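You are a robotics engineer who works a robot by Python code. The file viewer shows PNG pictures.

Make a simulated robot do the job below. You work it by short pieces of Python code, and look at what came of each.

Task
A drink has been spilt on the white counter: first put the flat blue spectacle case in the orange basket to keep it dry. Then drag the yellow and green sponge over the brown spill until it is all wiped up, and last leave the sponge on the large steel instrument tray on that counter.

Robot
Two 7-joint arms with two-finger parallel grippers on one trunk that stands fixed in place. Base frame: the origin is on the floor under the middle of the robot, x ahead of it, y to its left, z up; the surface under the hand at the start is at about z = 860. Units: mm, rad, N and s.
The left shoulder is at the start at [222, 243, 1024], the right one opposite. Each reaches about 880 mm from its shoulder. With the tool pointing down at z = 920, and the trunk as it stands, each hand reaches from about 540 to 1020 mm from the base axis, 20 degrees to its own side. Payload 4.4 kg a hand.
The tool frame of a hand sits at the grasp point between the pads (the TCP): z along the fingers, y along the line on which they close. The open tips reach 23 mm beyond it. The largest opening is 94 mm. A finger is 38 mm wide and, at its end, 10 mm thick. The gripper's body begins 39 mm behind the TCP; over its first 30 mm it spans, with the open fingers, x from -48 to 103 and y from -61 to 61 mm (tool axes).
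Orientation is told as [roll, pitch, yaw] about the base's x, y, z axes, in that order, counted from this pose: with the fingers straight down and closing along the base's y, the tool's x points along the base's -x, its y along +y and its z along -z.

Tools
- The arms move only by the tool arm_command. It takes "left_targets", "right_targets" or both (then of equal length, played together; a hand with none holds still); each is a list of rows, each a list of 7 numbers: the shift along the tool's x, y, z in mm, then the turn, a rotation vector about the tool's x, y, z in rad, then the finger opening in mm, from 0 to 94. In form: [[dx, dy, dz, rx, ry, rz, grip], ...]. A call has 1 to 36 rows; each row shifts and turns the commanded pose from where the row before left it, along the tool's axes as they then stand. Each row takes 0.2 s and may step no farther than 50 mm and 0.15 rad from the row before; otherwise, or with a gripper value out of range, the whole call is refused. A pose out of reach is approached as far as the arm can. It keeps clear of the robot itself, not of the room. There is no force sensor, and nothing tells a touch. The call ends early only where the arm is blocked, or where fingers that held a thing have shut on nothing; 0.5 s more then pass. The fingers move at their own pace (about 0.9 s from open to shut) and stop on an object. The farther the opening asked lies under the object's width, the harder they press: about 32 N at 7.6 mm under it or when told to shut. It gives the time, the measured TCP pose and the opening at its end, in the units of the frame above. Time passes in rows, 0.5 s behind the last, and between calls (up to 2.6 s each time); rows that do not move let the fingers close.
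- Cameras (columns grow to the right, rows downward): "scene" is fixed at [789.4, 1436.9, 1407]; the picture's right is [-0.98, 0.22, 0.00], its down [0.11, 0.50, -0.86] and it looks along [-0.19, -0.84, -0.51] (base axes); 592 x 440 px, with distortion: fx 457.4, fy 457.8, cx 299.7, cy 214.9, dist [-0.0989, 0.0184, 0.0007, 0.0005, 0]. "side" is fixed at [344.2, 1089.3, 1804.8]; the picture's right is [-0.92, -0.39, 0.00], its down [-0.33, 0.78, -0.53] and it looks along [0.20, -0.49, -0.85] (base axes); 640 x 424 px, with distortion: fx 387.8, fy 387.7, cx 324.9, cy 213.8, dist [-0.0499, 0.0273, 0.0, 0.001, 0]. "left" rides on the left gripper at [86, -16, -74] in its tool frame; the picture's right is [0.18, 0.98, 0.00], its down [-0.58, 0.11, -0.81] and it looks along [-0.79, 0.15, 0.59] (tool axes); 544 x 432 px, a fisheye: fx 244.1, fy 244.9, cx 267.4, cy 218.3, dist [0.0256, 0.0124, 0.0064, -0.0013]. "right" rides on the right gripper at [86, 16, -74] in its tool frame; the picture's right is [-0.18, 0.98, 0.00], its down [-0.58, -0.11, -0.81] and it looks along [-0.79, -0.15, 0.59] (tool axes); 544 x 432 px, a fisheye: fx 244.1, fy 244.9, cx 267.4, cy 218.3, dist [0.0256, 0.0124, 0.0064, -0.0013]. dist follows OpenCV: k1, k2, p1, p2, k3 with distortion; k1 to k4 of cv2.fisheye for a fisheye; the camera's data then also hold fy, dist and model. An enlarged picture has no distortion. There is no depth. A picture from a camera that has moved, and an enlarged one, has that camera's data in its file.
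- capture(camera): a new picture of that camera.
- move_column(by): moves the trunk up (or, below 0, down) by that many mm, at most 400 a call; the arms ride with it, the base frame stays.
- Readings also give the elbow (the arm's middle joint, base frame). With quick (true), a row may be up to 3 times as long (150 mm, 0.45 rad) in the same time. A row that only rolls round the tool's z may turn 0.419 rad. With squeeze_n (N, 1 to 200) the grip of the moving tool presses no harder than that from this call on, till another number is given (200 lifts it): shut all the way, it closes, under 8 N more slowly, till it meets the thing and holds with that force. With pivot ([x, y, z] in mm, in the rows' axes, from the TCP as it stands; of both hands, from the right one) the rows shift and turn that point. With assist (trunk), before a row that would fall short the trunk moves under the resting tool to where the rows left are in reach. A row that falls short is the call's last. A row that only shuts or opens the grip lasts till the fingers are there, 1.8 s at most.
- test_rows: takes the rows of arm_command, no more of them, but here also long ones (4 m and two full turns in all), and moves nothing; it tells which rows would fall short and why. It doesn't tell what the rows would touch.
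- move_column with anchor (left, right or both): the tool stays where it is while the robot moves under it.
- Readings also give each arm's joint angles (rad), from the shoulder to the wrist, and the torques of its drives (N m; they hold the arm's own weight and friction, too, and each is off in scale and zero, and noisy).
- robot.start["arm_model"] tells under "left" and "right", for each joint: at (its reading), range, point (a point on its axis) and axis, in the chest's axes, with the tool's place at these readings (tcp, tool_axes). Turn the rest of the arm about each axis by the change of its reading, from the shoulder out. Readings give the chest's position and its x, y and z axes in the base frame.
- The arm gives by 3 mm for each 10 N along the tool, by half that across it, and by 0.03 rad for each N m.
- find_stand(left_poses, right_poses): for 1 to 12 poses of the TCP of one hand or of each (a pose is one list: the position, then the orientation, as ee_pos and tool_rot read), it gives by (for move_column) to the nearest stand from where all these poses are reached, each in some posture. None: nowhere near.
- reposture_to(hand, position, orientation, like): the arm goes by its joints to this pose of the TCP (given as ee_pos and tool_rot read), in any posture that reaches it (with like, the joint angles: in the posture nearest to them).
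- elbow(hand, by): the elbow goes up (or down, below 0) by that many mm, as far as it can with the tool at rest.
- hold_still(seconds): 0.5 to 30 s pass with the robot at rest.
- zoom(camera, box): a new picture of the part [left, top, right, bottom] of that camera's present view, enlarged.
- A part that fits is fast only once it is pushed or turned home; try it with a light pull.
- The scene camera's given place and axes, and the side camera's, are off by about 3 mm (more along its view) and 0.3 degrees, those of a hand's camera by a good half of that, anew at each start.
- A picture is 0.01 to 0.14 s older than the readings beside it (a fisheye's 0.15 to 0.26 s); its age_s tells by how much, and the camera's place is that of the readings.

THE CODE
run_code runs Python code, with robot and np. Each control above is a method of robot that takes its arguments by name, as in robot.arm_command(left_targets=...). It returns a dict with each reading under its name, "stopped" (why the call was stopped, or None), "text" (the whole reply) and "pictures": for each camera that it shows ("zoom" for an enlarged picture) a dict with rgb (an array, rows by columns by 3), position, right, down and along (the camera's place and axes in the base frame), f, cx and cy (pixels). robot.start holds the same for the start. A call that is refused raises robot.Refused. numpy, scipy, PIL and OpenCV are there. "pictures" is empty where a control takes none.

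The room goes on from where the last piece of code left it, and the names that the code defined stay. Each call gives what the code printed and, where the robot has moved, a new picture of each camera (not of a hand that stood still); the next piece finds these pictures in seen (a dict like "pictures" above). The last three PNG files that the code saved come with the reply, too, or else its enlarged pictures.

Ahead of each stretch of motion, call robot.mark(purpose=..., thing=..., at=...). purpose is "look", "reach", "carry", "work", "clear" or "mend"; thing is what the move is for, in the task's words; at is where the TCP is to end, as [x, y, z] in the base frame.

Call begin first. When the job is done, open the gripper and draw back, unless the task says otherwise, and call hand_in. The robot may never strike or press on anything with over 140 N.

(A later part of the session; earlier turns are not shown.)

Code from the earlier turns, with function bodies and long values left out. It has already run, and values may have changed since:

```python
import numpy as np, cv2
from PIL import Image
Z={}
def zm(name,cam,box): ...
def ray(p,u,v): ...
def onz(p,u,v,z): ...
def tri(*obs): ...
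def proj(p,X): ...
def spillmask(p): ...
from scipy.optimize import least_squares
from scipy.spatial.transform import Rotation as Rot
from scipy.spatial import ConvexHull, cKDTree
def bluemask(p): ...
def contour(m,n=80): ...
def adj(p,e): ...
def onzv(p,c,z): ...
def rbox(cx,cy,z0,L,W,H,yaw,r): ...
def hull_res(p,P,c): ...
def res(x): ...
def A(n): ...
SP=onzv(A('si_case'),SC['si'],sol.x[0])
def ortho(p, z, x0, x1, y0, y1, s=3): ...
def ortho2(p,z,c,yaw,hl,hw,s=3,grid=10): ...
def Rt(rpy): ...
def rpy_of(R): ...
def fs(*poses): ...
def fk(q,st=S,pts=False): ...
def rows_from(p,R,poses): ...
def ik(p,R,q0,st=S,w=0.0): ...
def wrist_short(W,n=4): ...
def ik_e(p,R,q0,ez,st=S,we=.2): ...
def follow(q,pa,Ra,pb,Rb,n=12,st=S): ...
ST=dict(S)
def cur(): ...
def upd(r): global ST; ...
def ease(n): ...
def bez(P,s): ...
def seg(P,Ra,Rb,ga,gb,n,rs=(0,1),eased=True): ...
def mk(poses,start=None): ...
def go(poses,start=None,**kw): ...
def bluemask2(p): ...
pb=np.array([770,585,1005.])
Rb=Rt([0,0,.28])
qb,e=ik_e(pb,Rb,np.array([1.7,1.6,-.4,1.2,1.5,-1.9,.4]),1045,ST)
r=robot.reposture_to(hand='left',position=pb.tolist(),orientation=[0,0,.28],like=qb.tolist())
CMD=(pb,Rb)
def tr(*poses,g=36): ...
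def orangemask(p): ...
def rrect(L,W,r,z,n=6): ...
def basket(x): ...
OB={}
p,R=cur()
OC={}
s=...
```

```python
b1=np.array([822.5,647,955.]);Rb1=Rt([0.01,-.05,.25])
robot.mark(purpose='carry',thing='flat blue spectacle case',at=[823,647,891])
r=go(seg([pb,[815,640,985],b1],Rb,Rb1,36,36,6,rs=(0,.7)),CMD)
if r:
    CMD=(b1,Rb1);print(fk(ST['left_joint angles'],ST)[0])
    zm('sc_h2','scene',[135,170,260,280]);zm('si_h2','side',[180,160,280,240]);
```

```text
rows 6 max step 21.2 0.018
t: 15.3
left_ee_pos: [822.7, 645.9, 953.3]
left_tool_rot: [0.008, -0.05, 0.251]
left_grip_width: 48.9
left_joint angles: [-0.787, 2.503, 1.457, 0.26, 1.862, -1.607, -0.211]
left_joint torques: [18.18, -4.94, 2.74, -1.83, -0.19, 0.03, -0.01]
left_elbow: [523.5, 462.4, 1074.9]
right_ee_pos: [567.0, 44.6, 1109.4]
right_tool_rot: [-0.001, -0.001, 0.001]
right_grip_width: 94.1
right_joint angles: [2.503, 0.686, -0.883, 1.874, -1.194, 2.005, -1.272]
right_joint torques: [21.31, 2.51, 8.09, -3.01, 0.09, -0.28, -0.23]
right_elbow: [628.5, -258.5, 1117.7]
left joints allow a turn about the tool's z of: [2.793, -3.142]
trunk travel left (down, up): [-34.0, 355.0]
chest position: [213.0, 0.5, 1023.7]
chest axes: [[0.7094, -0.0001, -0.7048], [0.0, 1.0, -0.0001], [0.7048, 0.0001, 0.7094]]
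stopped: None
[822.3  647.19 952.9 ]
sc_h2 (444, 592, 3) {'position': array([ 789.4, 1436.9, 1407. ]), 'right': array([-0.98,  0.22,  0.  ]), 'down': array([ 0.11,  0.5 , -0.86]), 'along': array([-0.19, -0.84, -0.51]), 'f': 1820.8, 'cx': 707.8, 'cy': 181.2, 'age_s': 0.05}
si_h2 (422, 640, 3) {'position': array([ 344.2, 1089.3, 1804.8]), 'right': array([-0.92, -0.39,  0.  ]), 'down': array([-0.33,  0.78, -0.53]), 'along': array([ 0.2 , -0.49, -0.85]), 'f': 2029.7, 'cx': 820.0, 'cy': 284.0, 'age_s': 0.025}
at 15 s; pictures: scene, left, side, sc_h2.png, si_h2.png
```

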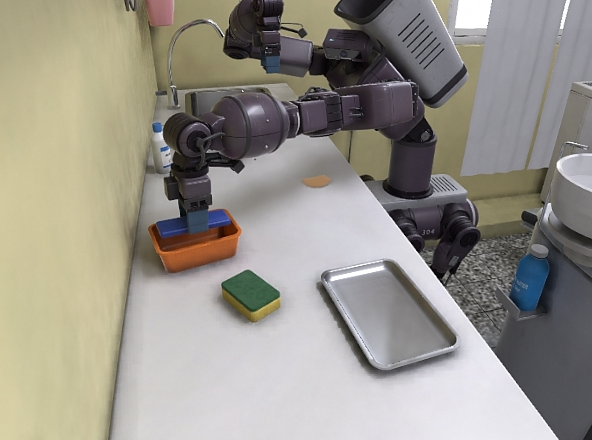

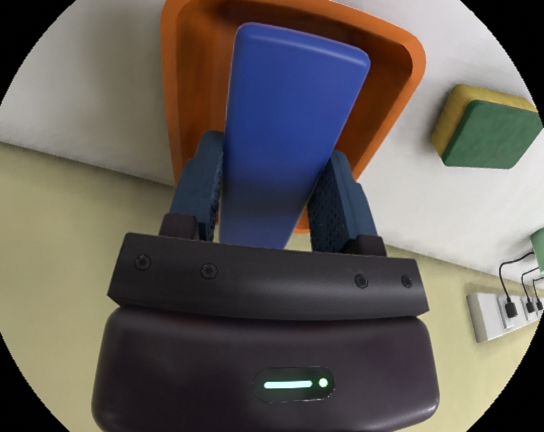

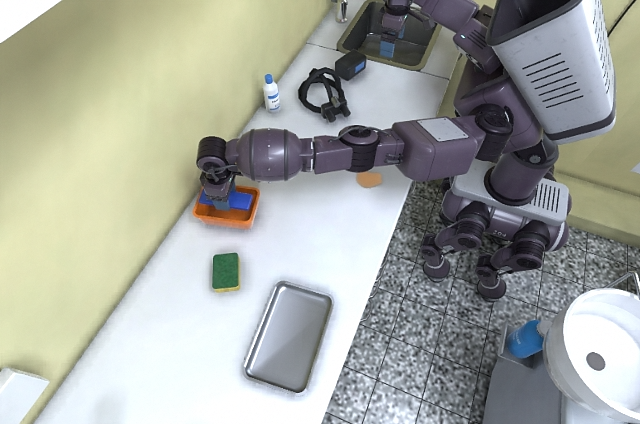

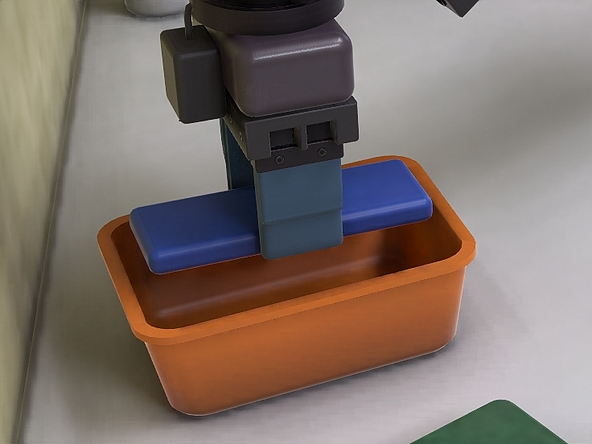

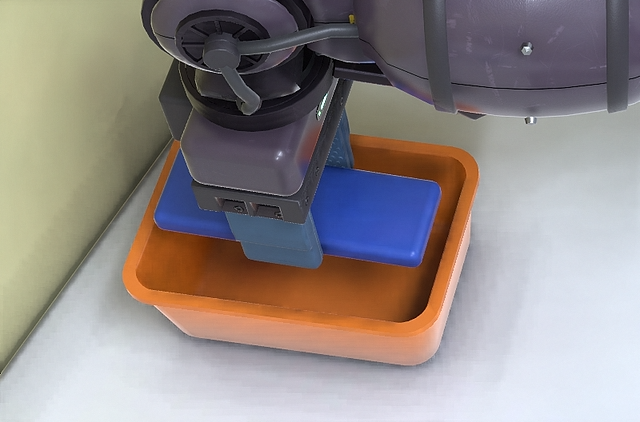

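```python
Image.fromarray(np.vstack([np.hstack([ortho2(A(n),z,(821.5,650),0.25,100,70) for n in('si_h2','sc_h2')]) for z in(934,919)])).save('o.png')
```

```text
at 15 s; pictures: o.png
```

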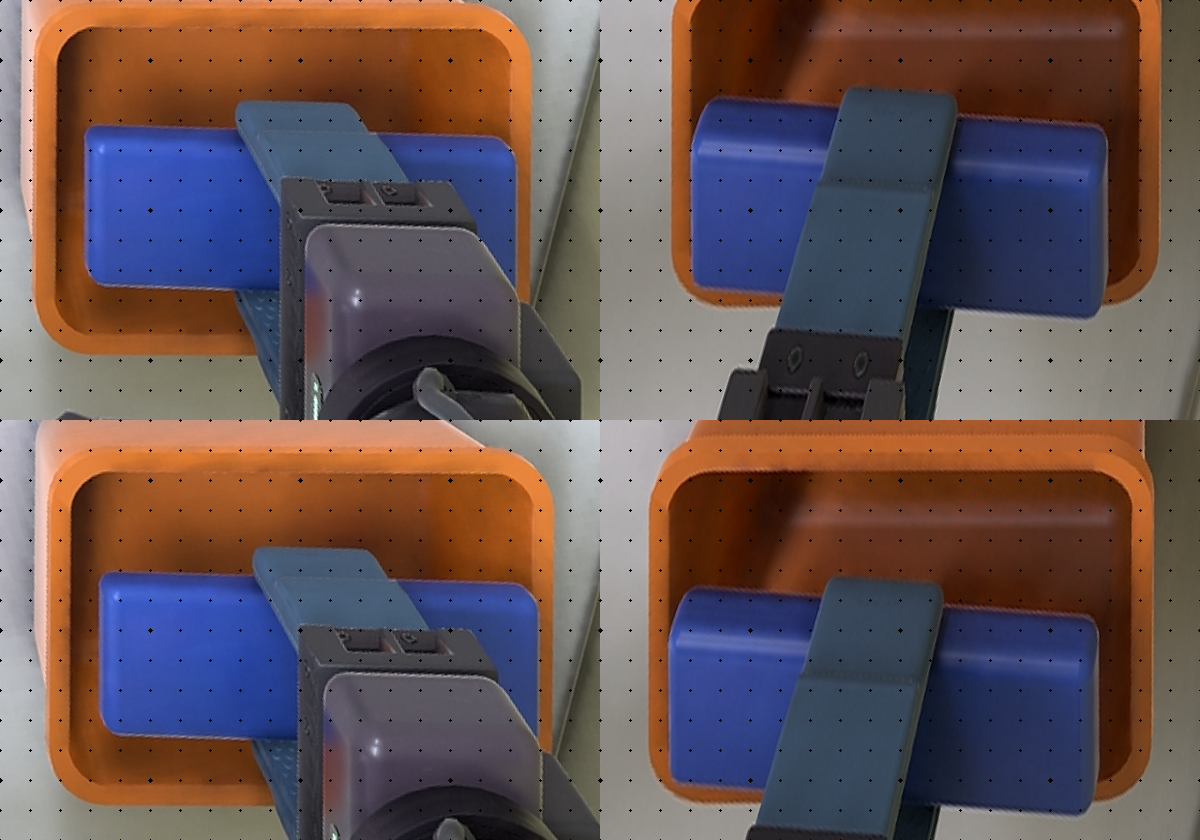

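```python
b2=np.array([823.3,647.2,893.]);Rb2=Rt([0.01,-.025,.25])
robot.mark(purpose='carry',thing='flat blue spectacle case',at=b2.tolist())
r=go(seg([b1,b2],Rb1,Rb2,36,36,7),CMD)
if r:
    CMD=(b2,Rb2);print(fk(ST['left_joint angles'],ST)[0])
    zm('sc_h3','scene',[135,170,260,280]);zm('si_h3','side',[180,160,280,240]);zm('l_h3','left',[160,0,420,260])
```

```text
rows 7 max step 11.7 0.005
t: 17.1
left_ee_pos: [824.7, 646.7, 892.5]
left_tool_rot: [0.009, -0.029, 0.251]
left_grip_width: 48.9
left_joint angles: [-0.913, 2.522, 1.477, 0.264, 1.916, -1.531, -0.211]
left_joint torques: [17.93, -7.94, 2.99, -2.48, -0.05, 0.03, -0.08]
left_elbow: [521.9, 466.6, 1047.9]
right_ee_pos: [566.6, 45.0, 1109.6]
right_tool_rot: [-0.001, -0.001, -0.001]
right_grip_width: 94.1
right_joint angles: [2.501, 0.686, -0.883, 1.874, -1.194, 2.005, -1.271]
right_joint torques: [21.81, 1.8, 7.91, -3.34, 0.1, -0.18, -0.21]
right_elbow: [628.5, -258.5, 1117.7]
left joints allow a turn about the tool's z of: [2.793, -3.142]
trunk travel left (down, up): [-34.0, 355.0]
chest position: [212.7, 0.6, 1023.8]
chest axes: [[0.7096, -0.0002, -0.7046], [0.0, 1.0, -0.0002], [0.7046, 0.0002, 0.7096]]
stopped: None
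[823.82 647.51 892.78]
sc_h3 (444, 592, 3) {'position': array([ 789.4, 1436.9, 1407. ]), 'right': array([-0.98,  0.22,  0.  ]), 'down': array([ 0.11,  0.5 , -0.86]), 'along': array([-0.19, -0.84, -0.51]), 'f': 1820.8, 'cx': 707.8, 'cy': 181.2, 'age_s': 0.019}
si_h3 (422, 640, 3) {'position': array([ 344.2, 1089.3, 1804.8]), 'right': array([-0.92, -0.39,  0.  ]), 'down': array([-0.33,  0.78, -0.53]), 'along': array([ 0.2 , -0.49, -0.85]), 'f': 2029.7, 'cx': 820.0, 'cy': 284.0, 'age_s': 0.027}
l_h3 (544, 544, 3) {'position': array([741.3, 608.3, 964.1]), 'right': array([-0.42,  0.91,  0.  ]), 'down': array([0.52, 0.24, 0.82]), 'along': array([ 0.75,  0.35, -0.57]), 'f': 339.1, 'cx': 213.2, 'cy': 474.3, 'age_s': 0.206}
at 17 s; pictures: scene, left, side, sc_h3.png, si_h3.png, l_h3.png
```

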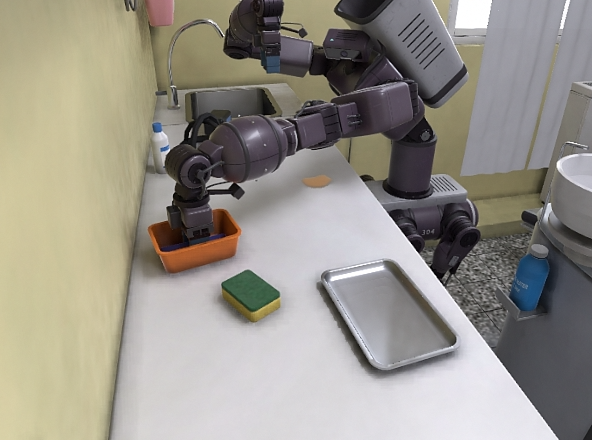

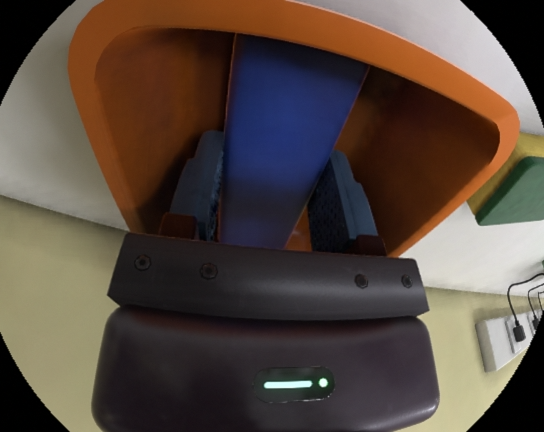

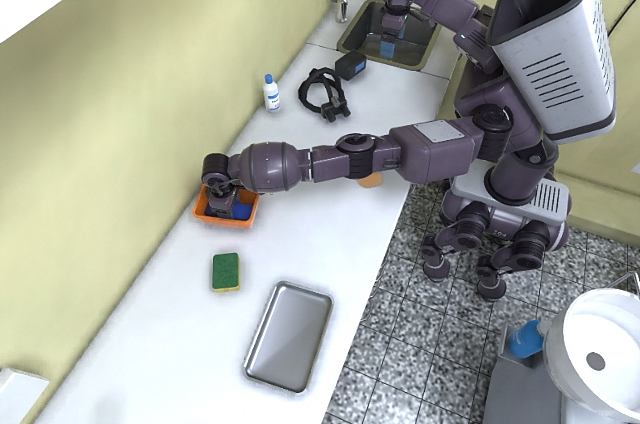

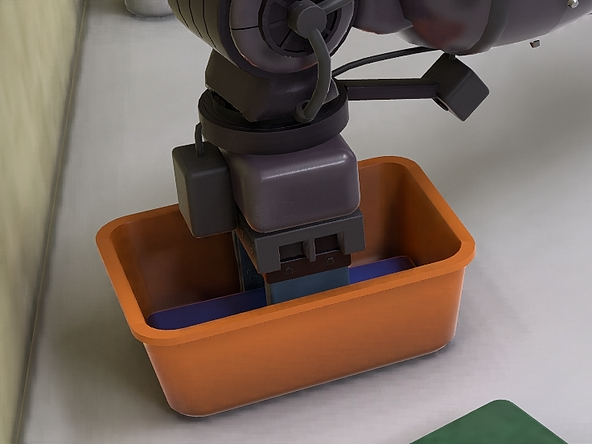

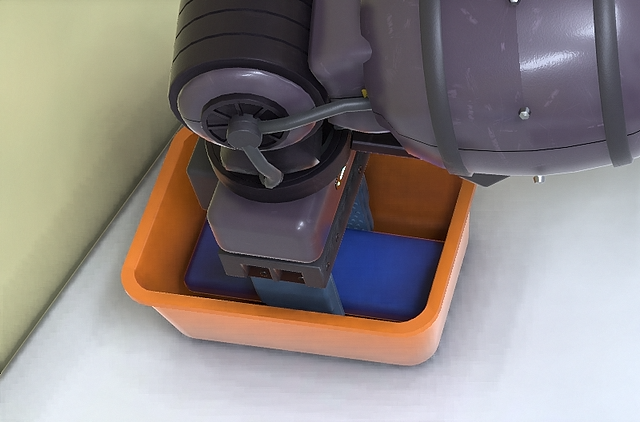

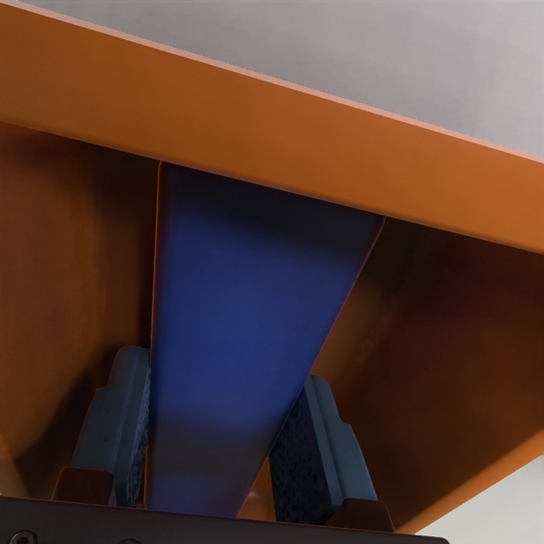

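```python
def spmask(p):
    rgb=cv2.GaussianBlur(p['rgb'],(0,0),.8).astype(float)+1
    green=(rgb[...,1]/rgb[...,0]>1.2)&(rgb[...,1]/rgb[...,2]>1.1)
    yel=(rgb[...,1]/rgb[...,2]>1.25)&(rgb[...,0]/rgb[...,1]<1.25)
    return cv2.morphologyEx((green|yel).astype(np.uint8),cv2.MORPH_CLOSE,np.ones((5,5),np.uint8))
def sponge(x,z0=860):
    cx,cy,yaw,L,W,H=x
    return np.vstack([rrect(L,W,7,0),rrect(L,W,7,H)])@Rot.from_euler('z',yaw).as_matrix().T+[cx,cy,z0]
OS={n:contour(spmask(Z[n]),100) for n in('sc_sp','si_sp')}
s=least_squares(lambda x:np.concatenate([hull_res(A(n),sponge(x),OS[n]) for n in OS]),[732,820,2.1,95,64,32],loss='soft_l1');print(s.x,s.x[2],s.cost);SPG=s.x
m=spmask(Z['l_h']);m[380:]=0;m[:240]=0;m[:,:170]=0;c=contour(m,100)
s=least_squares(lambda x:hull_res(Z['l_h'],sponge([*x,*SPG[3:]]),c),SPG[:3],loss='soft_l1');print(s.x,s.x[2],s.cost)
ysp=SPG[2]-np.pi;ul=np.array([np.cos(SPG[2]),np.sin(SPG[2]),0]);us=np.array([ul[1],-ul[0],0])
Csp=np.array([734.,818,860])
def lean(th,ph): return Rot.from_rotvec(-ph*ul).as_matrix()@Rt([0,th,ysp])
def tips(p,R,g): return np.array([p+R@[x,sy*y,23] for sy in(-1,1) for y in(g/2,g/2+10) for x in(-19,19)])
sh=fk(ST['left_joint angles'],ST,True)[2][1];print('shoulder',sh,np.linalg.norm(fk(ST['left_joint angles'],ST,True)[2][5]-sh))
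def hookpose(th,ph,gap=5,low=5):
    R=lean(th,ph);T=tips(np.zeros(3),R,94)
    p=Csp+us*(SPG[4]/2+gap-(T[4:6]@us).min())-ul*(T@ul).mean()+[0,0,low-T[:,2].min()]
    return p,R
for th,ph in((0,.25),(.2,.2),(.25,.18),(.3,.17),(.4,.15),(.5,.13)):
    p,R=hookpose(th,ph);print(th,ph,p,np.linalg.norm(p-162*R[:,2]-sh).round(1),np.linalg.norm(p+[0,0,45]-162*R[:,2]-sh).round(1),tips(p,R,94)[:,2]-860,R[:,2])
```

```text
[733.65 819.35   2.1   92.25  64.16  31.16] 2.0968924140076175 105.2215824668513
[734.38 821.81   2.1 ] 2.101778080234784 89.72228827903277
shoulder [ 220.33  242.87 1027.66] 722.1626705046642
0 0.25 [721.76 810.9  901.39] 720.4 723.7 [ 7.47  7.47  5.    5.   30.73 30.73 33.2  33.2 ] [ 0.21  0.12 -0.97]
0.2 0.2 [725.3  807.67 902.12] 718.6 721.9 [ 6.99 14.39  5.   12.4  25.66 33.06 27.65 35.05] [ 0.07  0.27 -0.96]
0.25 0.18 [726.21 806.9  901.75] 719.7 722.9 [ 6.79 16.04  5.   14.25 23.62 32.87 25.41 34.66] [ 0.03  0.3  -0.95]
0.3 0.17 [727.03 806.09 901.83] 719.5 722.5 [ 6.69 17.76  5.   16.07 22.59 33.66 24.29 35.35] [-0.01  0.34 -0.94]
0.4 0.15 [728.59 804.5  901.78] 719.3 722.1 [ 6.49 21.13  5.   19.63 20.54 35.17 22.04 36.67] [-0.08  0.41 -0.91]
0.5 0.13 [730.06 802.96 901.44] 719.7 722.1 [ 6.3  24.36  5.   23.06 18.48 36.55 19.78 37.84] [-0.14  0.47 -0.87]
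at 17 s; pictures: none, as the robot has not moved
```

```python
TH,PH=.35,.17
Csp=np.array([734.2,819,860])
ph_,Rh=hookpose(TH,PH);pre=ph_+[0,0,42]-3*us
b3=b2-[0,0,1.5];b4=np.array([820,646.5,968.]);Rb4=Rt([0.01,-.06,.25])
rel=[(b3,Rb2,36),(b3,Rb2,60)]
lift=seg([b3,b4],Rb2,Rb4,60,60,5)
W0=b4-162*Rb4[:,2];W1=pre-162*Rh[:,2]
ws=seg([W0,(W0*.35+W1*.65)*[1,1,0]+[-4,-4,W0[2]+8],W1],Rb4,Rh,60,94,13)
app=[(w+162*R[:,2],R,min(94,60+8.5*(i+1))) for i,(w,R,g_) in enumerate(ws)]
for p,R,g_ in app:
    T=tips(p,R,g_);Lc=(T-[821.5,650,0])@Rot.from_euler('z',.25).as_matrix()
    print(p,round(np.linalg.norm(p-162*R[:,2]-sh)),'tip z',T[:,2].min().round(),'off basket',(Lc[:,1].min()-59).round())
t=robot.test_rows(left_targets=mk(rel+lift+app+[(ph_,Rh,94)],CMD))['text'];print(t)
if 'every row' in t:
    robot.mark(purpose='clear',thing='flat blue spectacle case',at=b4.tolist())
    r=robot.arm_command(left_targets=mk(rel+lift,CMD));CMD=(b4,Rb4);print(r['stopped'],r['left_ee_pos'],r['left_grip_width'])
    if r['stopped'] is None and r['left_ee_pos'][2]>960:
        robot.mark(purpose='reach',thing='yellow and green sponge',at=ph_.tolist())
        r=robot.arm_command(left_targets=mk(app,CMD));CMD=(pre,Rh)
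    upd(r);print(pre,rpy_of(Rh),fk(ST['left_joint angles'],ST)[0])
```

```text
[814.66 651.98 968.41] 720 tip z 943.0 off basket -100.0
[806.73 660.48 968.92] 719 tip z 943.0 off basket -95.0
[796.92 671.66 969.37] 718 tip z 942.0 off basket -86.0
[785.95 685.12 969.55] 717 tip z 941.0 off basket -74.0
[774.57 700.39 969.22] 716 tip z 938.0 off basket -55.0
[763.49 716.85 968.17] 716 tip z 935.0 off basket -33.0
[753.33 733.77 966.2 ] 715 tip z 932.0 off basket -11.0
[744.58 750.37 963.27] 715 tip z 927.0 off basket 12.0
[737.54 765.86 959.49] 716 tip z 923.0 off basket 34.0
[732.3  779.52 955.19] 717 tip z 918.0 off basket 53.0
[728.73 790.8  950.85] 717 tip z 913.0 off basket 70.0
[726.53 799.31 947.05] 718 tip z 910.0 off basket 83.0
[725.37 804.75 944.36] 718 tip z 907.0 off basket 91.0
rows 21 max step 42.1 0.135
every row is in reach
rows 7 max step 20.1 0.009
None [820.7, 646.7, 967.8] 59.7
rows 13 max step 19.9 0.135
t: 23.0
left_ee_pos: [726.7, 805.2, 942.3]
left_tool_rot: [0.182, 0.345, -0.99]
left_grip_width: 93.9
left_joint angles: [-0.831, 2.285, 1.292, 0.37, 1.684, -1.393, -1.592]
left_joint torques: [13.24, -5.71, 3.03, -3.43, -0.57, 0.06, -0.04]
left_elbow: [464.4, 528.3, 1078.6]
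right_ee_pos: [564.7, 45.6, 1108.5]
right_tool_rot: [-0.001, -0.001, 0.001]
right_grip_width: 94.1
right_joint angles: [2.501, 0.684, -0.883, 1.873, -1.196, 2.005, -1.272]
right_joint torques: [21.89, 1.42, 7.76, -3.2, 0.08, -0.2, -0.21]
right_elbow: [629.1, -257.2, 1116.3]
left joints allow a turn about the tool's z of: [1.396, -4.538]
trunk travel left (down, up): [-34.0, 355.0]
chest position: [213.0, 0.3, 1023.7]
chest axes: [[0.7094, 0.0001, -0.7048], [-0.0001, 1.0, 0.0001], [0.7048, 0.0, 0.7094]]
stopped: None
[725.37 804.75 944.36] [ 0.18  0.34 -0.98] [727.19 804.89 942.06]
at 23 s; pictures: scene, left, side
```

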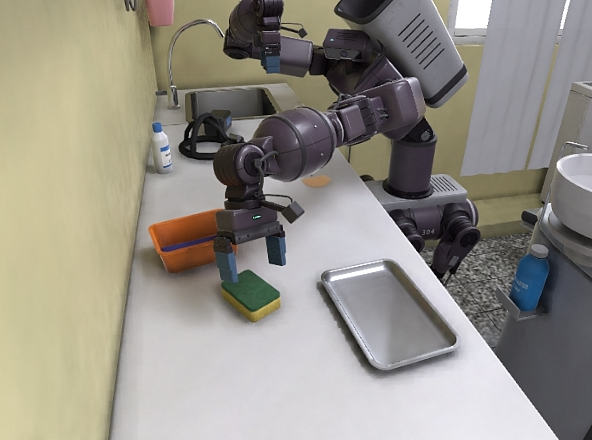

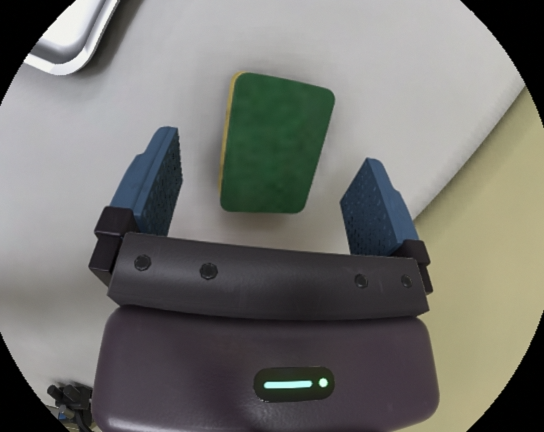

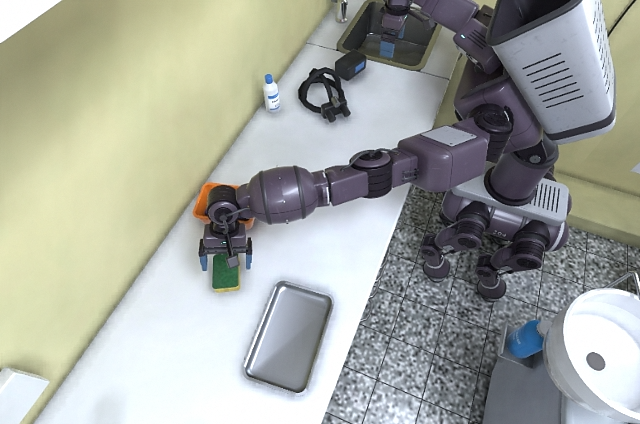

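```python
pz=zm('l_sp','left',[150,30,410,260]);c=contour(spmask(pz),100)
s=least_squares(lambda x:hull_res(pz,sponge([*x,31.5]),c),SPG[:5],loss='soft_l1');print(s.x,s.x[2],s.cost)
p,R=cur();T=tips(p,R,94);Cs=np.r_[s.x[:2],860]
print('tips us',(T-Cs)@us,'ul',(T-Cs)@ul,'z',T[:,2])
for n,cam,box in(('si_sp2','side',[185,225,270,300]),('sc_sp2','scene',[145,200,305,325])):
    zm(n,cam,box);q=A(n);im=q['rgb'].copy()
    for uv in proj(q,T):cv2.circle(im,tuple(int(round(v)) for v in uv),2,(255,0,0),-1)
    Image.fromarray(im).save(n+'.png')
```

```text
l_sp (544, 544, 3) {'position': array([ 669.9,  837.1, 1036.5]), 'right': array([0.74, 0.63, 0.23]), 'down': array([ 0.42, -0.71,  0.57]), 'along': array([ 0.52, -0.33, -0.79]), 'f': 373.1, 'cx': 239.5, 'cy': 436.2, 'age_s': 0.195}
[736.33 819.92   2.08  93.55  63.22] 2.0813309237701736 8.188930538999022
tips us [-57.31 -59.27 -67.17 -69.12  35.31  33.35  45.16  43.21] ul [-17.54  18.17 -17.47  18.24 -18.23  17.48 -18.3   17.4 ] z [906.58 919.43 904.88 917.73 922.59 935.44 924.3  937.15]
si_sp2 (422, 640, 3) {'position': array([ 344.2, 1089.3, 1804.8]), 'right': array([-0.92, -0.39,  0.  ]), 'down': array([-0.33,  0.78, -0.53]), 'along': array([ 0.2 , -0.49, -0.85]), 'f': 2163.8, 'cx': 867.2, 'cy': -62.9, 'age_s': 0.05}
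sc_sp2 (444, 592, 3) {'position': array([ 789.4, 1436.9, 1407. ]), 'right': array([-0.98,  0.22,  0.  ]), 'down': array([ 0.11,  0.5 , -0.86]), 'along': array([-0.19, -0.84, -0.51]), 'f': 1599.7, 'cx': 562.0, 'cy': 52.6, 'age_s': 0.042}
at 23 s; pictures: l_sp.png, si_sp2.png, sc_sp2.png
```

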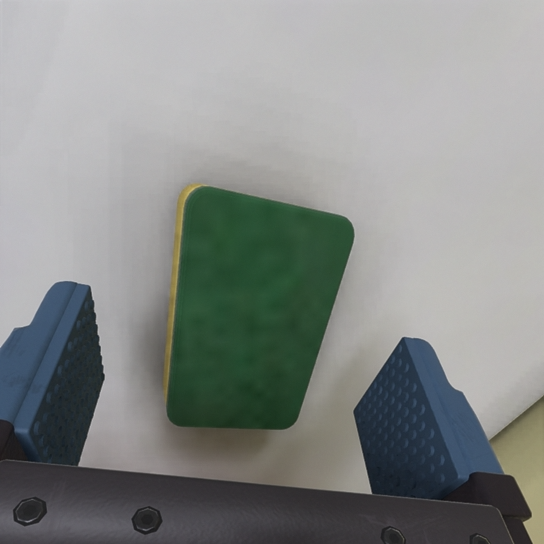

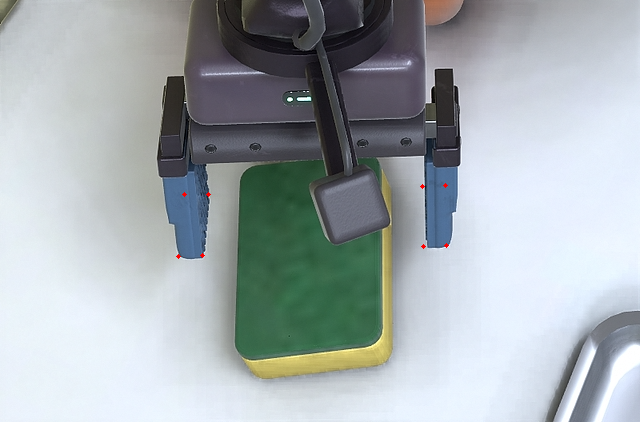

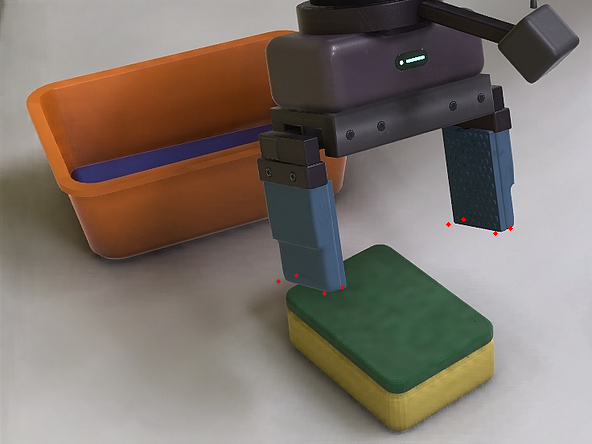

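```python
h0=ph_+[0,0,1]+1*us
down=seg([pre,pre+4*us+[0,0,-15],h0],Rh,Rh,94,94,5)
gs=Csp-61*us+[0,0,33.5];Rg=Rt([0,0,ysp])
pull=[]
for s_ in ease(7):
    R=lean(TH*(1-s_),PH*(1-s_));T=tips(np.zeros(3),R,94)
    p=h0+(gs-h0)*s_;p[2]=860+6+4.5*s_**2-T[:,2].min();pull.append((p,R,94))
for p,R,g_ in down+pull:
    T=tips(p,R,94);print(p,np.linalg.norm(p-162*R[:,2]-sh).round(1),T[4:6,2]-860,(T[4:6]-Csp)@us,((T-Csp)@ul).mean().round(1))
robot.mark(purpose='reach',thing='yellow and green sponge',at=gs.tolist())
r=go(down+pull,CMD)
if r:
    CMD=(pull[-1][0],Rg);print(CMD[0],fk(ST['left_joint angles'],ST)[0])
    pz=zm('l_sp','left',[130,10,430,260]);zm('sc_sp3','scene',[215,230,345,335]);zm('si_sp3','side',[205,225,295,305])
```

```text
[726.46 805.39 938.82] 719.2 [59.06 71.9 ] [37.55 35.35] -0.0
[727.71 806.11 929.38] 719.8 [49.62 62.46] [38.99 36.79] 0.0
[728.48 806.56 918.58] 720.0 [38.82 51.66] [39.89 37.69] 0.0
[728.78 806.73 909.04] 719.8 [29.28 42.12] [40.23 38.03] 0.0
[728.83 806.76 903.36] 719.7 [23.59 36.44] [40.28 38.08] 0.0
[724.75 805.18 902.33] 718.7 [22.13 33.93] [35.62 33.77] 0.0
[717.98 802.55 900.69] 717.4 [19.83 29.88] [27.87 26.55] 0.1
[709.6  799.3  898.78] 716.2 [17.23 25.03] [18.26 17.46] 0.1
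[700.68 795.83 896.92] 715.4 [14.76 20.12] [8.02 7.65] 0.1
[692.29 792.58 895.32] 715.0 [12.72 15.76] [-1.59 -1.71] 0.0
[685.52 789.95 894.15] 714.8 [11.28 12.42] [-9.34 -9.36] 0.0
[681.45 788.37 893.5 ] 714.8 [10.5 10.5] [-14. -14.] -0.0
rows 12 max step 10.8 0.073
t: 25.9
left_ee_pos: [683.5, 790.1, 894.5]
left_tool_rot: [0.005, -0.001, -1.045]
left_grip_width: 94.0
left_joint angles: [-1.007, 2.169, 1.414, 0.449, 2.035, -1.497, -1.707]
left_joint torques: [8.73, -8.63, 3.79, -3.59, -0.15, -0.59, -0.08]
left_elbow: [426.4, 553.3, 1067.1]
right_ee_pos: [564.5, 45.5, 1108.6]
right_tool_rot: [-0.001, -0.001, 0.001]
right_grip_width: 94.1
right_joint angles: [2.501, 0.684, -0.881, 1.873, -1.196, 2.005, -1.272]
right_joint torques: [21.95, 2.25, 7.85, -3.16, 0.09, -0.2, -0.21]
right_elbow: [629.1, -257.2, 1116.3]
left joints allow a turn about the tool's z of: [1.222, -4.712]
trunk travel left (down, up): [-34.0, 355.0]
chest position: [212.8, 0.4, 1023.8]
chest axes: [[0.7096, 0.0, -0.7046], [0.0, 1.0, 0.0001], [0.7046, 0.0, 0.7096]]
stopped: None
[681.45 788.37 893.5 ] [683.19 789.6  894.23]
l_sp (544, 544, 3) {'position': array([625. , 856. , 968.4]), 'right': array([0.76, 0.65, 0.01]), 'down': array([ 0.38, -0.45,  0.81]), 'along': array([ 0.53, -0.61, -0.59]), 'f': 293.6, 'cx': 241.4, 'cy': 435.7, 'age_s': 0.205}
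sc_sp3 (444, 592, 3) {'position': array([ 789.4, 1436.9, 1407. ]), 'right': array([-0.98,  0.22,  0.  ]), 'down': array([ 0.11,  0.5 , -0.86]), 'along': array([-0.19, -0.84, -0.51]), 'f': 1914.6, 'cx': 379.4, 'cy': -63.2, 'age_s': 0.018}
si_sp3 (422, 640, 3) {'position': array([ 344.2, 1089.3, 1804.8]), 'right': array([-0.92, -0.39,  0.  ]), 'down': array([-0.33,  0.78, -0.53]), 'along': array([ 0.2 , -0.49, -0.85]), 'f': 2029.7, 'cx': 714.6, 'cy': -58.6, 'age_s': 0.026}
at 26 s; pictures: scene, left, side, l_sp.png, sc_sp3.png, si_sp3.png
```

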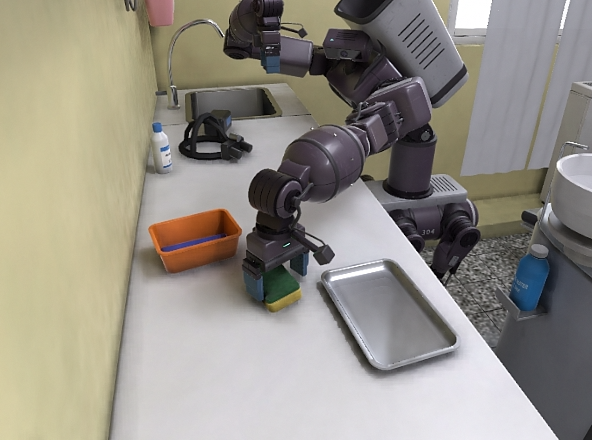

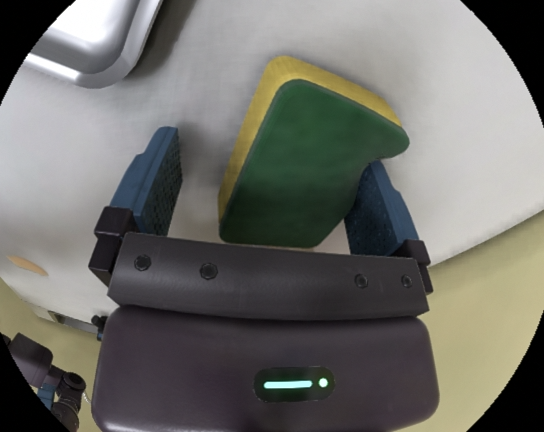

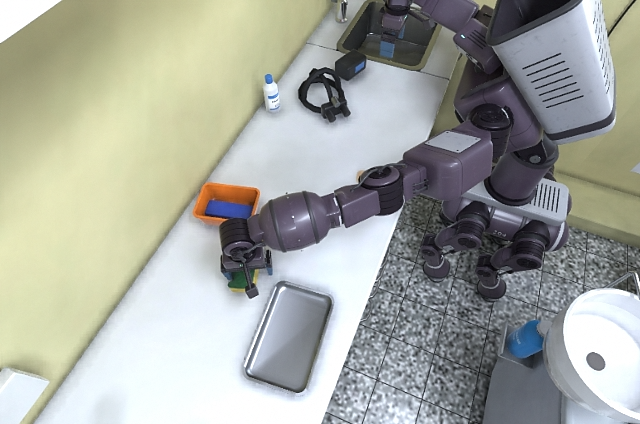

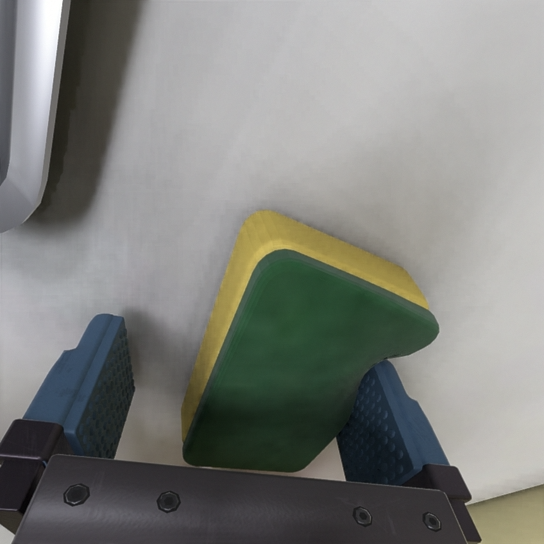

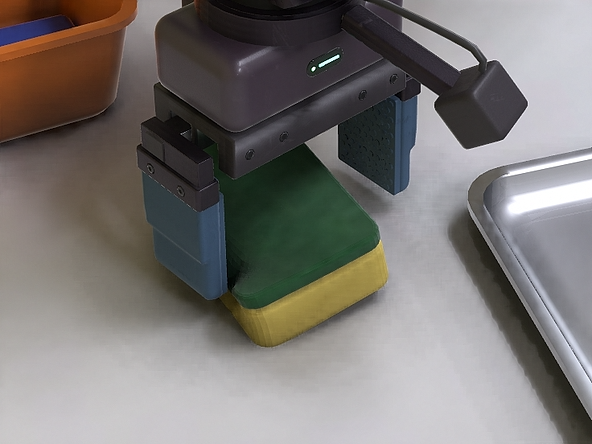

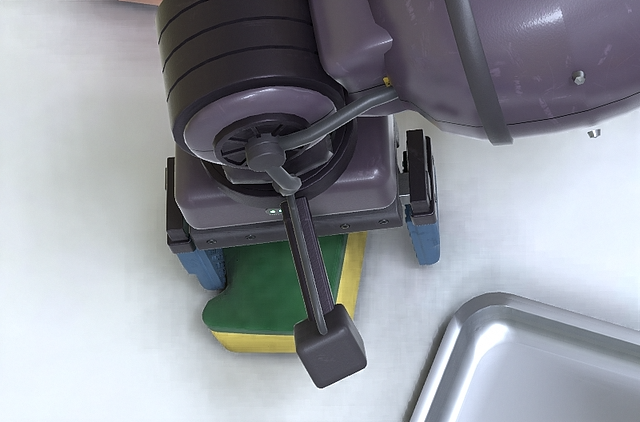

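```python
p,R=cur()
pl=seen['left']
Image.fromarray(np.vstack([np.hstack([ortho2(q,z,p[:2],np.arctan2(us[1],us[0]),70,70) for q in(pz,A('sc_sp3'),A('si_sp3'))]) for z in(891.5,860)])).save('o.png')
zm('sc_sp4','scene',[235,260,310,320]);zm('l_sp4','left',[300,110,430,240]);
```

```text
sc_sp4 (444, 592, 3) {'position': array([ 789.4, 1436.9, 1407. ]), 'right': array([-0.98,  0.22,  0.  ]), 'down': array([ 0.11,  0.5 , -0.86]), 'along': array([-0.19, -0.84, -0.51]), 'f': 3350.5, 'cx': 496.9, 'cy': -330.5, 'age_s': 0.018}
l_sp4 (544, 544, 3) {'position': array([625. , 856. , 968.4]), 'right': array([0.76, 0.65, 0.01]), 'down': array([ 0.38, -0.45,  0.81]), 'along': array([ 0.53, -0.61, -0.59]), 'f': 783.9, 'cx': -105.6, 'cy': 447.1, 'age_s': 0.205}
at 26 s; pictures: o.png, sc_sp4.png, l_sp4.png
```

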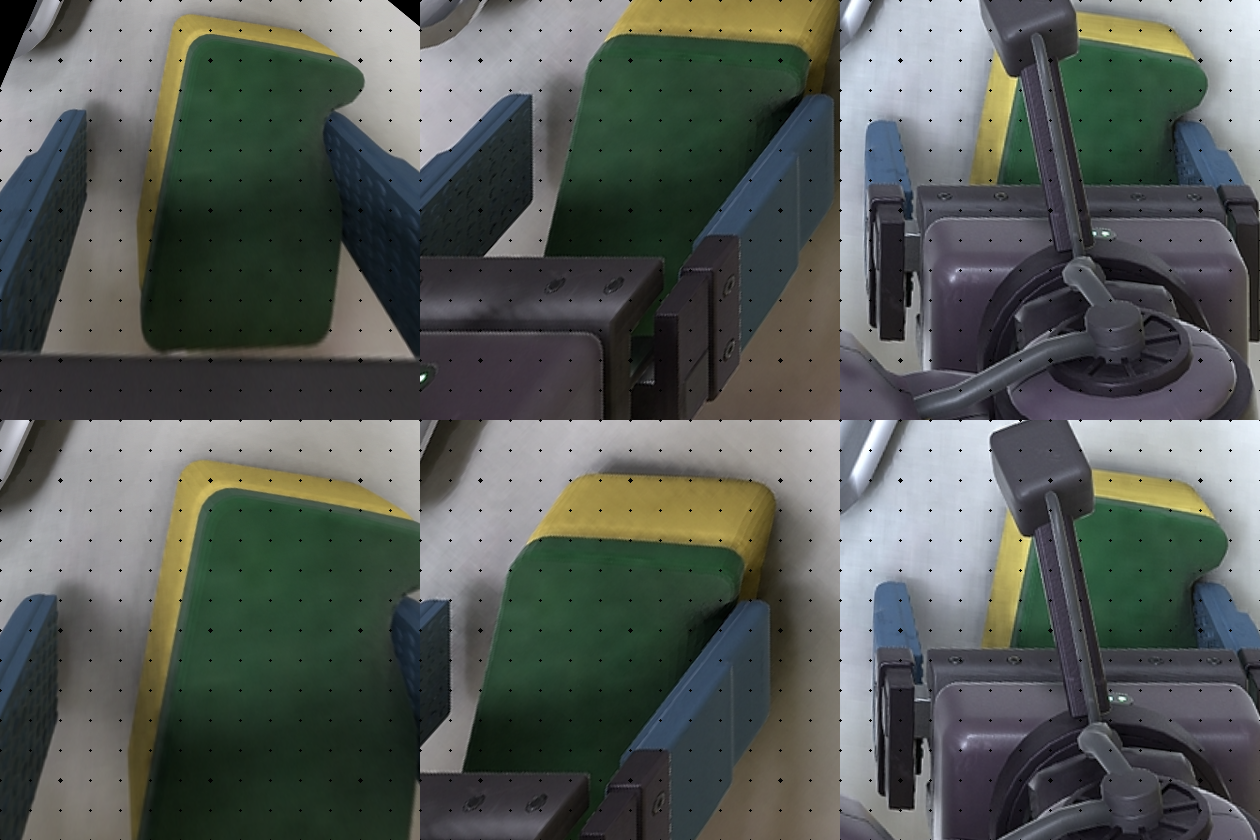

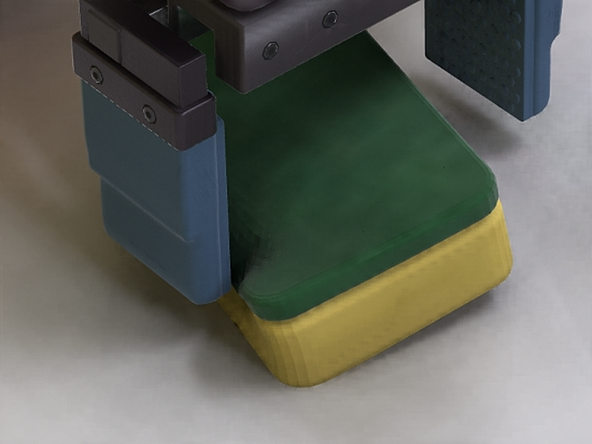

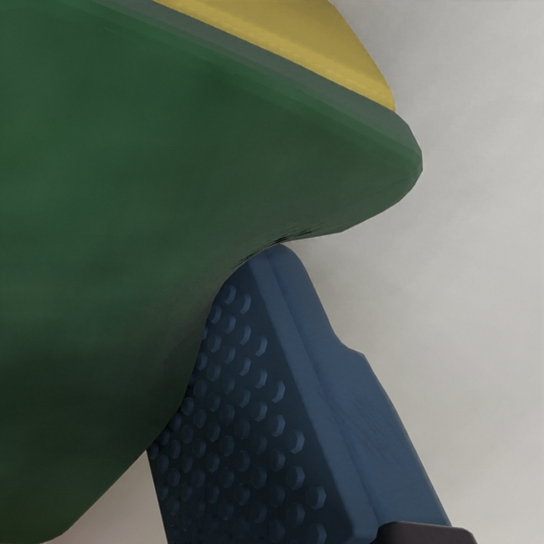

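```python
g2=np.r_[p[:2],893.]+7*us+3.5*ul
yg=ysp-.14;Rg2=Rot.from_rotvec(-.03*ul).as_matrix()@Rt([0,0,yg])
print(np.linalg.norm(g2-162*Rg2[:,2]-sh))
robot.mark(purpose='reach',thing='yellow and green sponge',at=g2.tolist())
r=go(seg([CMD[0],g2],Rg,Rg2,94,94,3),CMD)
if r:
    CMD=(g2,Rg2);print(CMD[0],fk(ST['left_joint angles'],ST)[0])
    pz=zm('l_sp','left',[130,10,430,260]);zm('sc_sp4','scene',[230,255,315,325])
    p,R=cur()
    Image.fromarray(np.vstack([np.hstack([ortho2(q,z,p[:2],yg+np.pi/2,70,70) for q in(pz,A('sc_sp4'))]) for z in(891.5,)])).save('o.png')
```

```text
720.6386409249092
rows 3 max step 4.5 0.062
t: 27.7
left_ee_pos: [687.5, 797.0, 893.8]
left_tool_rot: [0.029, 0.004, -1.182]
left_grip_width: 93.9
left_joint angles: [-1.033, 2.227, 1.421, 0.319, 2.059, -1.499, -1.909]
left_joint torques: [10.57, -9.99, 3.09, -3.68, -0.16, -0.02, -0.08]
left_elbow: [444.5, 544.0, 1055.3]
right_ee_pos: [564.3, 45.6, 1108.9]
right_tool_rot: [-0.001, -0.001, 0.001]
right_grip_width: 94.1
right_joint angles: [2.501, 0.684, -0.881, 1.873, -1.196, 2.005, -1.272]
right_joint torques: [21.4, 2.54, 7.89, -3.04, 0.09, -0.22, -0.25]
right_elbow: [629.1, -257.2, 1116.3]
left joints allow a turn about the tool's z of: [1.047, -4.887]
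trunk travel left (down, up): [-34.0, 355.0]
chest position: [212.7, 0.3, 1023.8]
chest axes: [[0.7097, 0.0001, -0.7045], [0.0, 1.0, 0.0001], [0.7045, -0.0001, 0.7097]]
stopped: None
[687.8  796.64 893.  ] [687.28 797.56 894.65]
l_sp (544, 544, 3) {'position': array([637.6, 869.7, 967.3]), 'right': array([0.84, 0.54, 0.03]), 'down': array([ 0.3 , -0.51,  0.81]), 'along': array([ 0.45, -0.67, -0.59]), 'f': 293.6, 'cx': 241.4, 'cy': 435.7, 'age_s': 0.201}
sc_sp4 (444, 592, 3) {'position': array([ 789.4, 1436.9, 1407. ]), 'right': array([-0.98,  0.22,  0.  ]), 'down': array([ 0.11,  0.5 , -0.86]), 'along': array([-0.19, -0.84, -0.51]), 'f': 2870.7, 'cx': 468.4, 'cy': -251.7, 'age_s': 0.047}
at 28 s; pictures: scene, left, side, l_sp.png, sc_sp4.png, o.png
```

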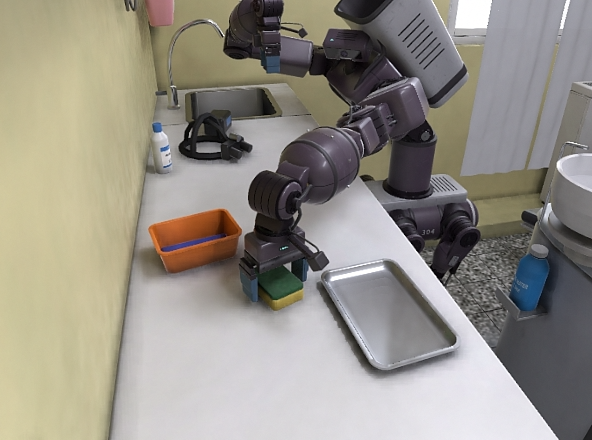

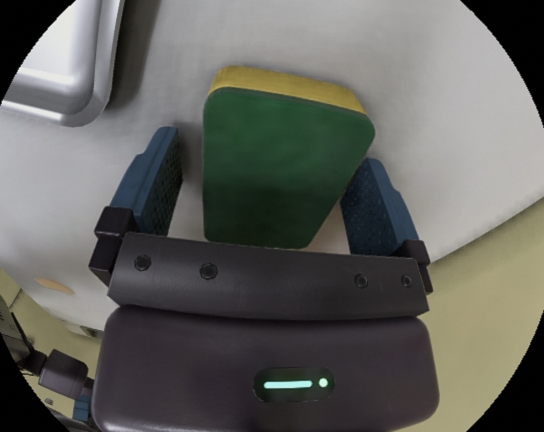

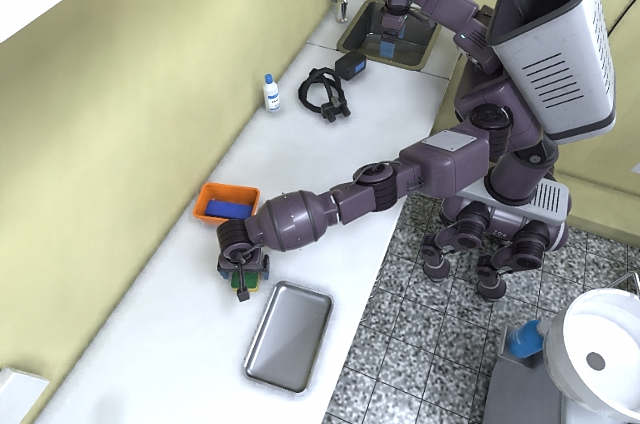

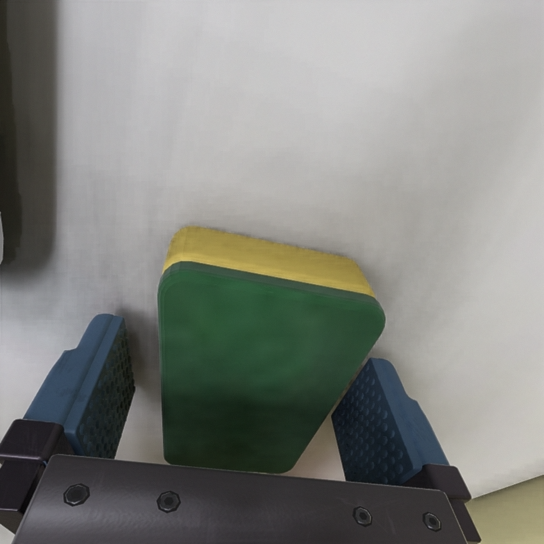

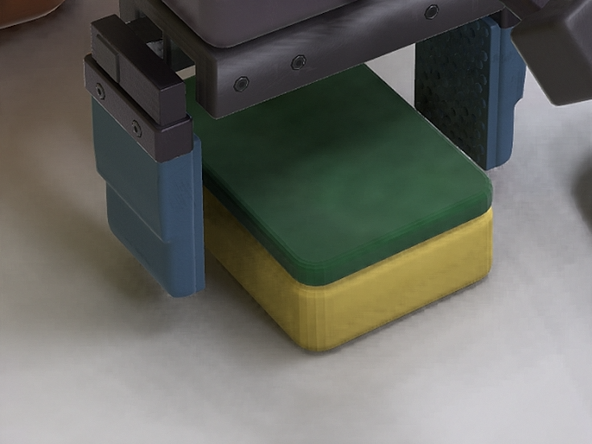

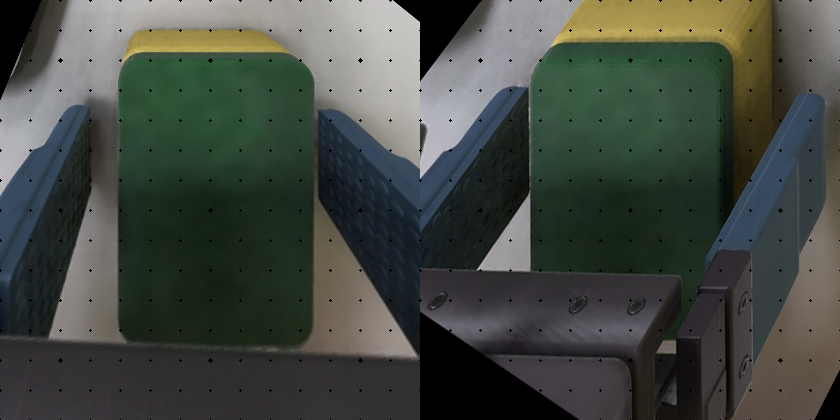

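```python
robot.mark(purpose='reach',thing='yellow and green sponge',at=g2.tolist())
GW=48
r=go([(g2,Rg2,GW)],CMD,squeeze_n=20)
pz=zm('l_sp','left',[130,10,430,260]);zm('sc_sp4','scene',[230,255,315,325]);
for a in np.arange(-.6,1.7,.15):
    d=np.array([np.cos(a),np.sin(a)]);n=np.array([-d[1],d[0]]);x=SP[:,:2]@d;y=SP[:,:2]@n
    print(round(a,2),np.ptp(x).round(1),np.ptp(y).round(1),(x.max()+x.min())/2*d+(y.max()+y.min())/2*n)
```

```text
rows 1 max step 0.0 0.0
t: 30.6
left_ee_pos: [687.3, 797.4, 893.5]
left_tool_rot: [0.031, 0.004, -1.182]
left_grip_width: 47.6
left_joint angles: [-1.035, 2.227, 1.421, 0.319, 2.061, -1.497, -1.909]
left_joint torques: [9.74, -10.24, 3.09, -3.6, -0.1, -0.05, -0.08]
left_elbow: [444.5, 544.0, 1055.3]
right_ee_pos: [564.4, 45.6, 1108.8]
right_tool_rot: [-0.001, -0.001, 0.001]
right_grip_width: 94.1
right_joint angles: [2.501, 0.684, -0.881, 1.873, -1.196, 2.007, -1.272]
right_joint torques: [21.45, 2.1, 7.72, -3.11, 0.08, -0.22, -0.23]
right_elbow: [629.1, -257.2, 1116.3]
left joints allow a turn about the tool's z of: [1.047, -4.887]
trunk travel left (down, up): [-34.0, 355.0]
chest position: [212.8, 0.4, 1023.8]
chest axes: [[0.7096, 0.0, -0.7046], [0.0, 1.0, 0.0], [0.7046, 0.0, 0.7096]]
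stopped in row 1 (left hand): the held thing left the tool; the commanded pose is now the measured one
stopped: stopped in row 1 (left hand): the held thing left the tool; the commanded pose is now the measured one
l_sp (544, 544, 3) {'position': array([637.3, 870. , 967. ]), 'right': array([0.84, 0.54, 0.03]), 'down': array([ 0.3 , -0.51,  0.81]), 'along': array([ 0.45, -0.67, -0.59]), 'f': 293.6, 'cx': 241.4, 'cy': 435.7, 'age_s': 0.191}
sc_sp4 (444, 592, 3) {'position': array([ 789.4, 1436.9, 1407. ]), 'right': array([-0.98,  0.22,  0.  ]), 'down': array([ 0.11,  0.5 , -0.86]), 'along': array([-0.19, -0.84, -0.51]), 'f': 2870.7, 'cx': 468.4, 'cy': -251.7, 'age_s': 0.037}
-0.6 72.1 76.9 [497.96 376.34]
-0.45 75.2 75.2 [497.78 377.26]
-0.3 77.6 73.0 [497.25 378.53]
-0.15 79.1 70.1 [496.85 379.94]
0.0 79.0 66.4 [496.06 381.17]
0.15 77.9 62.3 [495.17 382.16]
0.3 76.4 62.8 [495.32 381.01]
0.45 77.0 65.2 [495.85 379.37]
0.6 78.2 67.1 [496.42 377.55]
0.75 78.5 68.4 [497.35 376.26]
0.9 77.6 70.4 [498.06 375.95]
1.05 75.7 73.8 [497.82 376.69]
1.2 74.2 76.7 [497.54 377.93]
1.35 71.6 78.6 [497.1 379.3]
1.5 68.4 79.2 [496.48 380.63]
1.65 64.4 78.6 [495.63 381.73]
at 31 s; pictures: scene, left, side, l_sp.png, sc_sp4.png
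```

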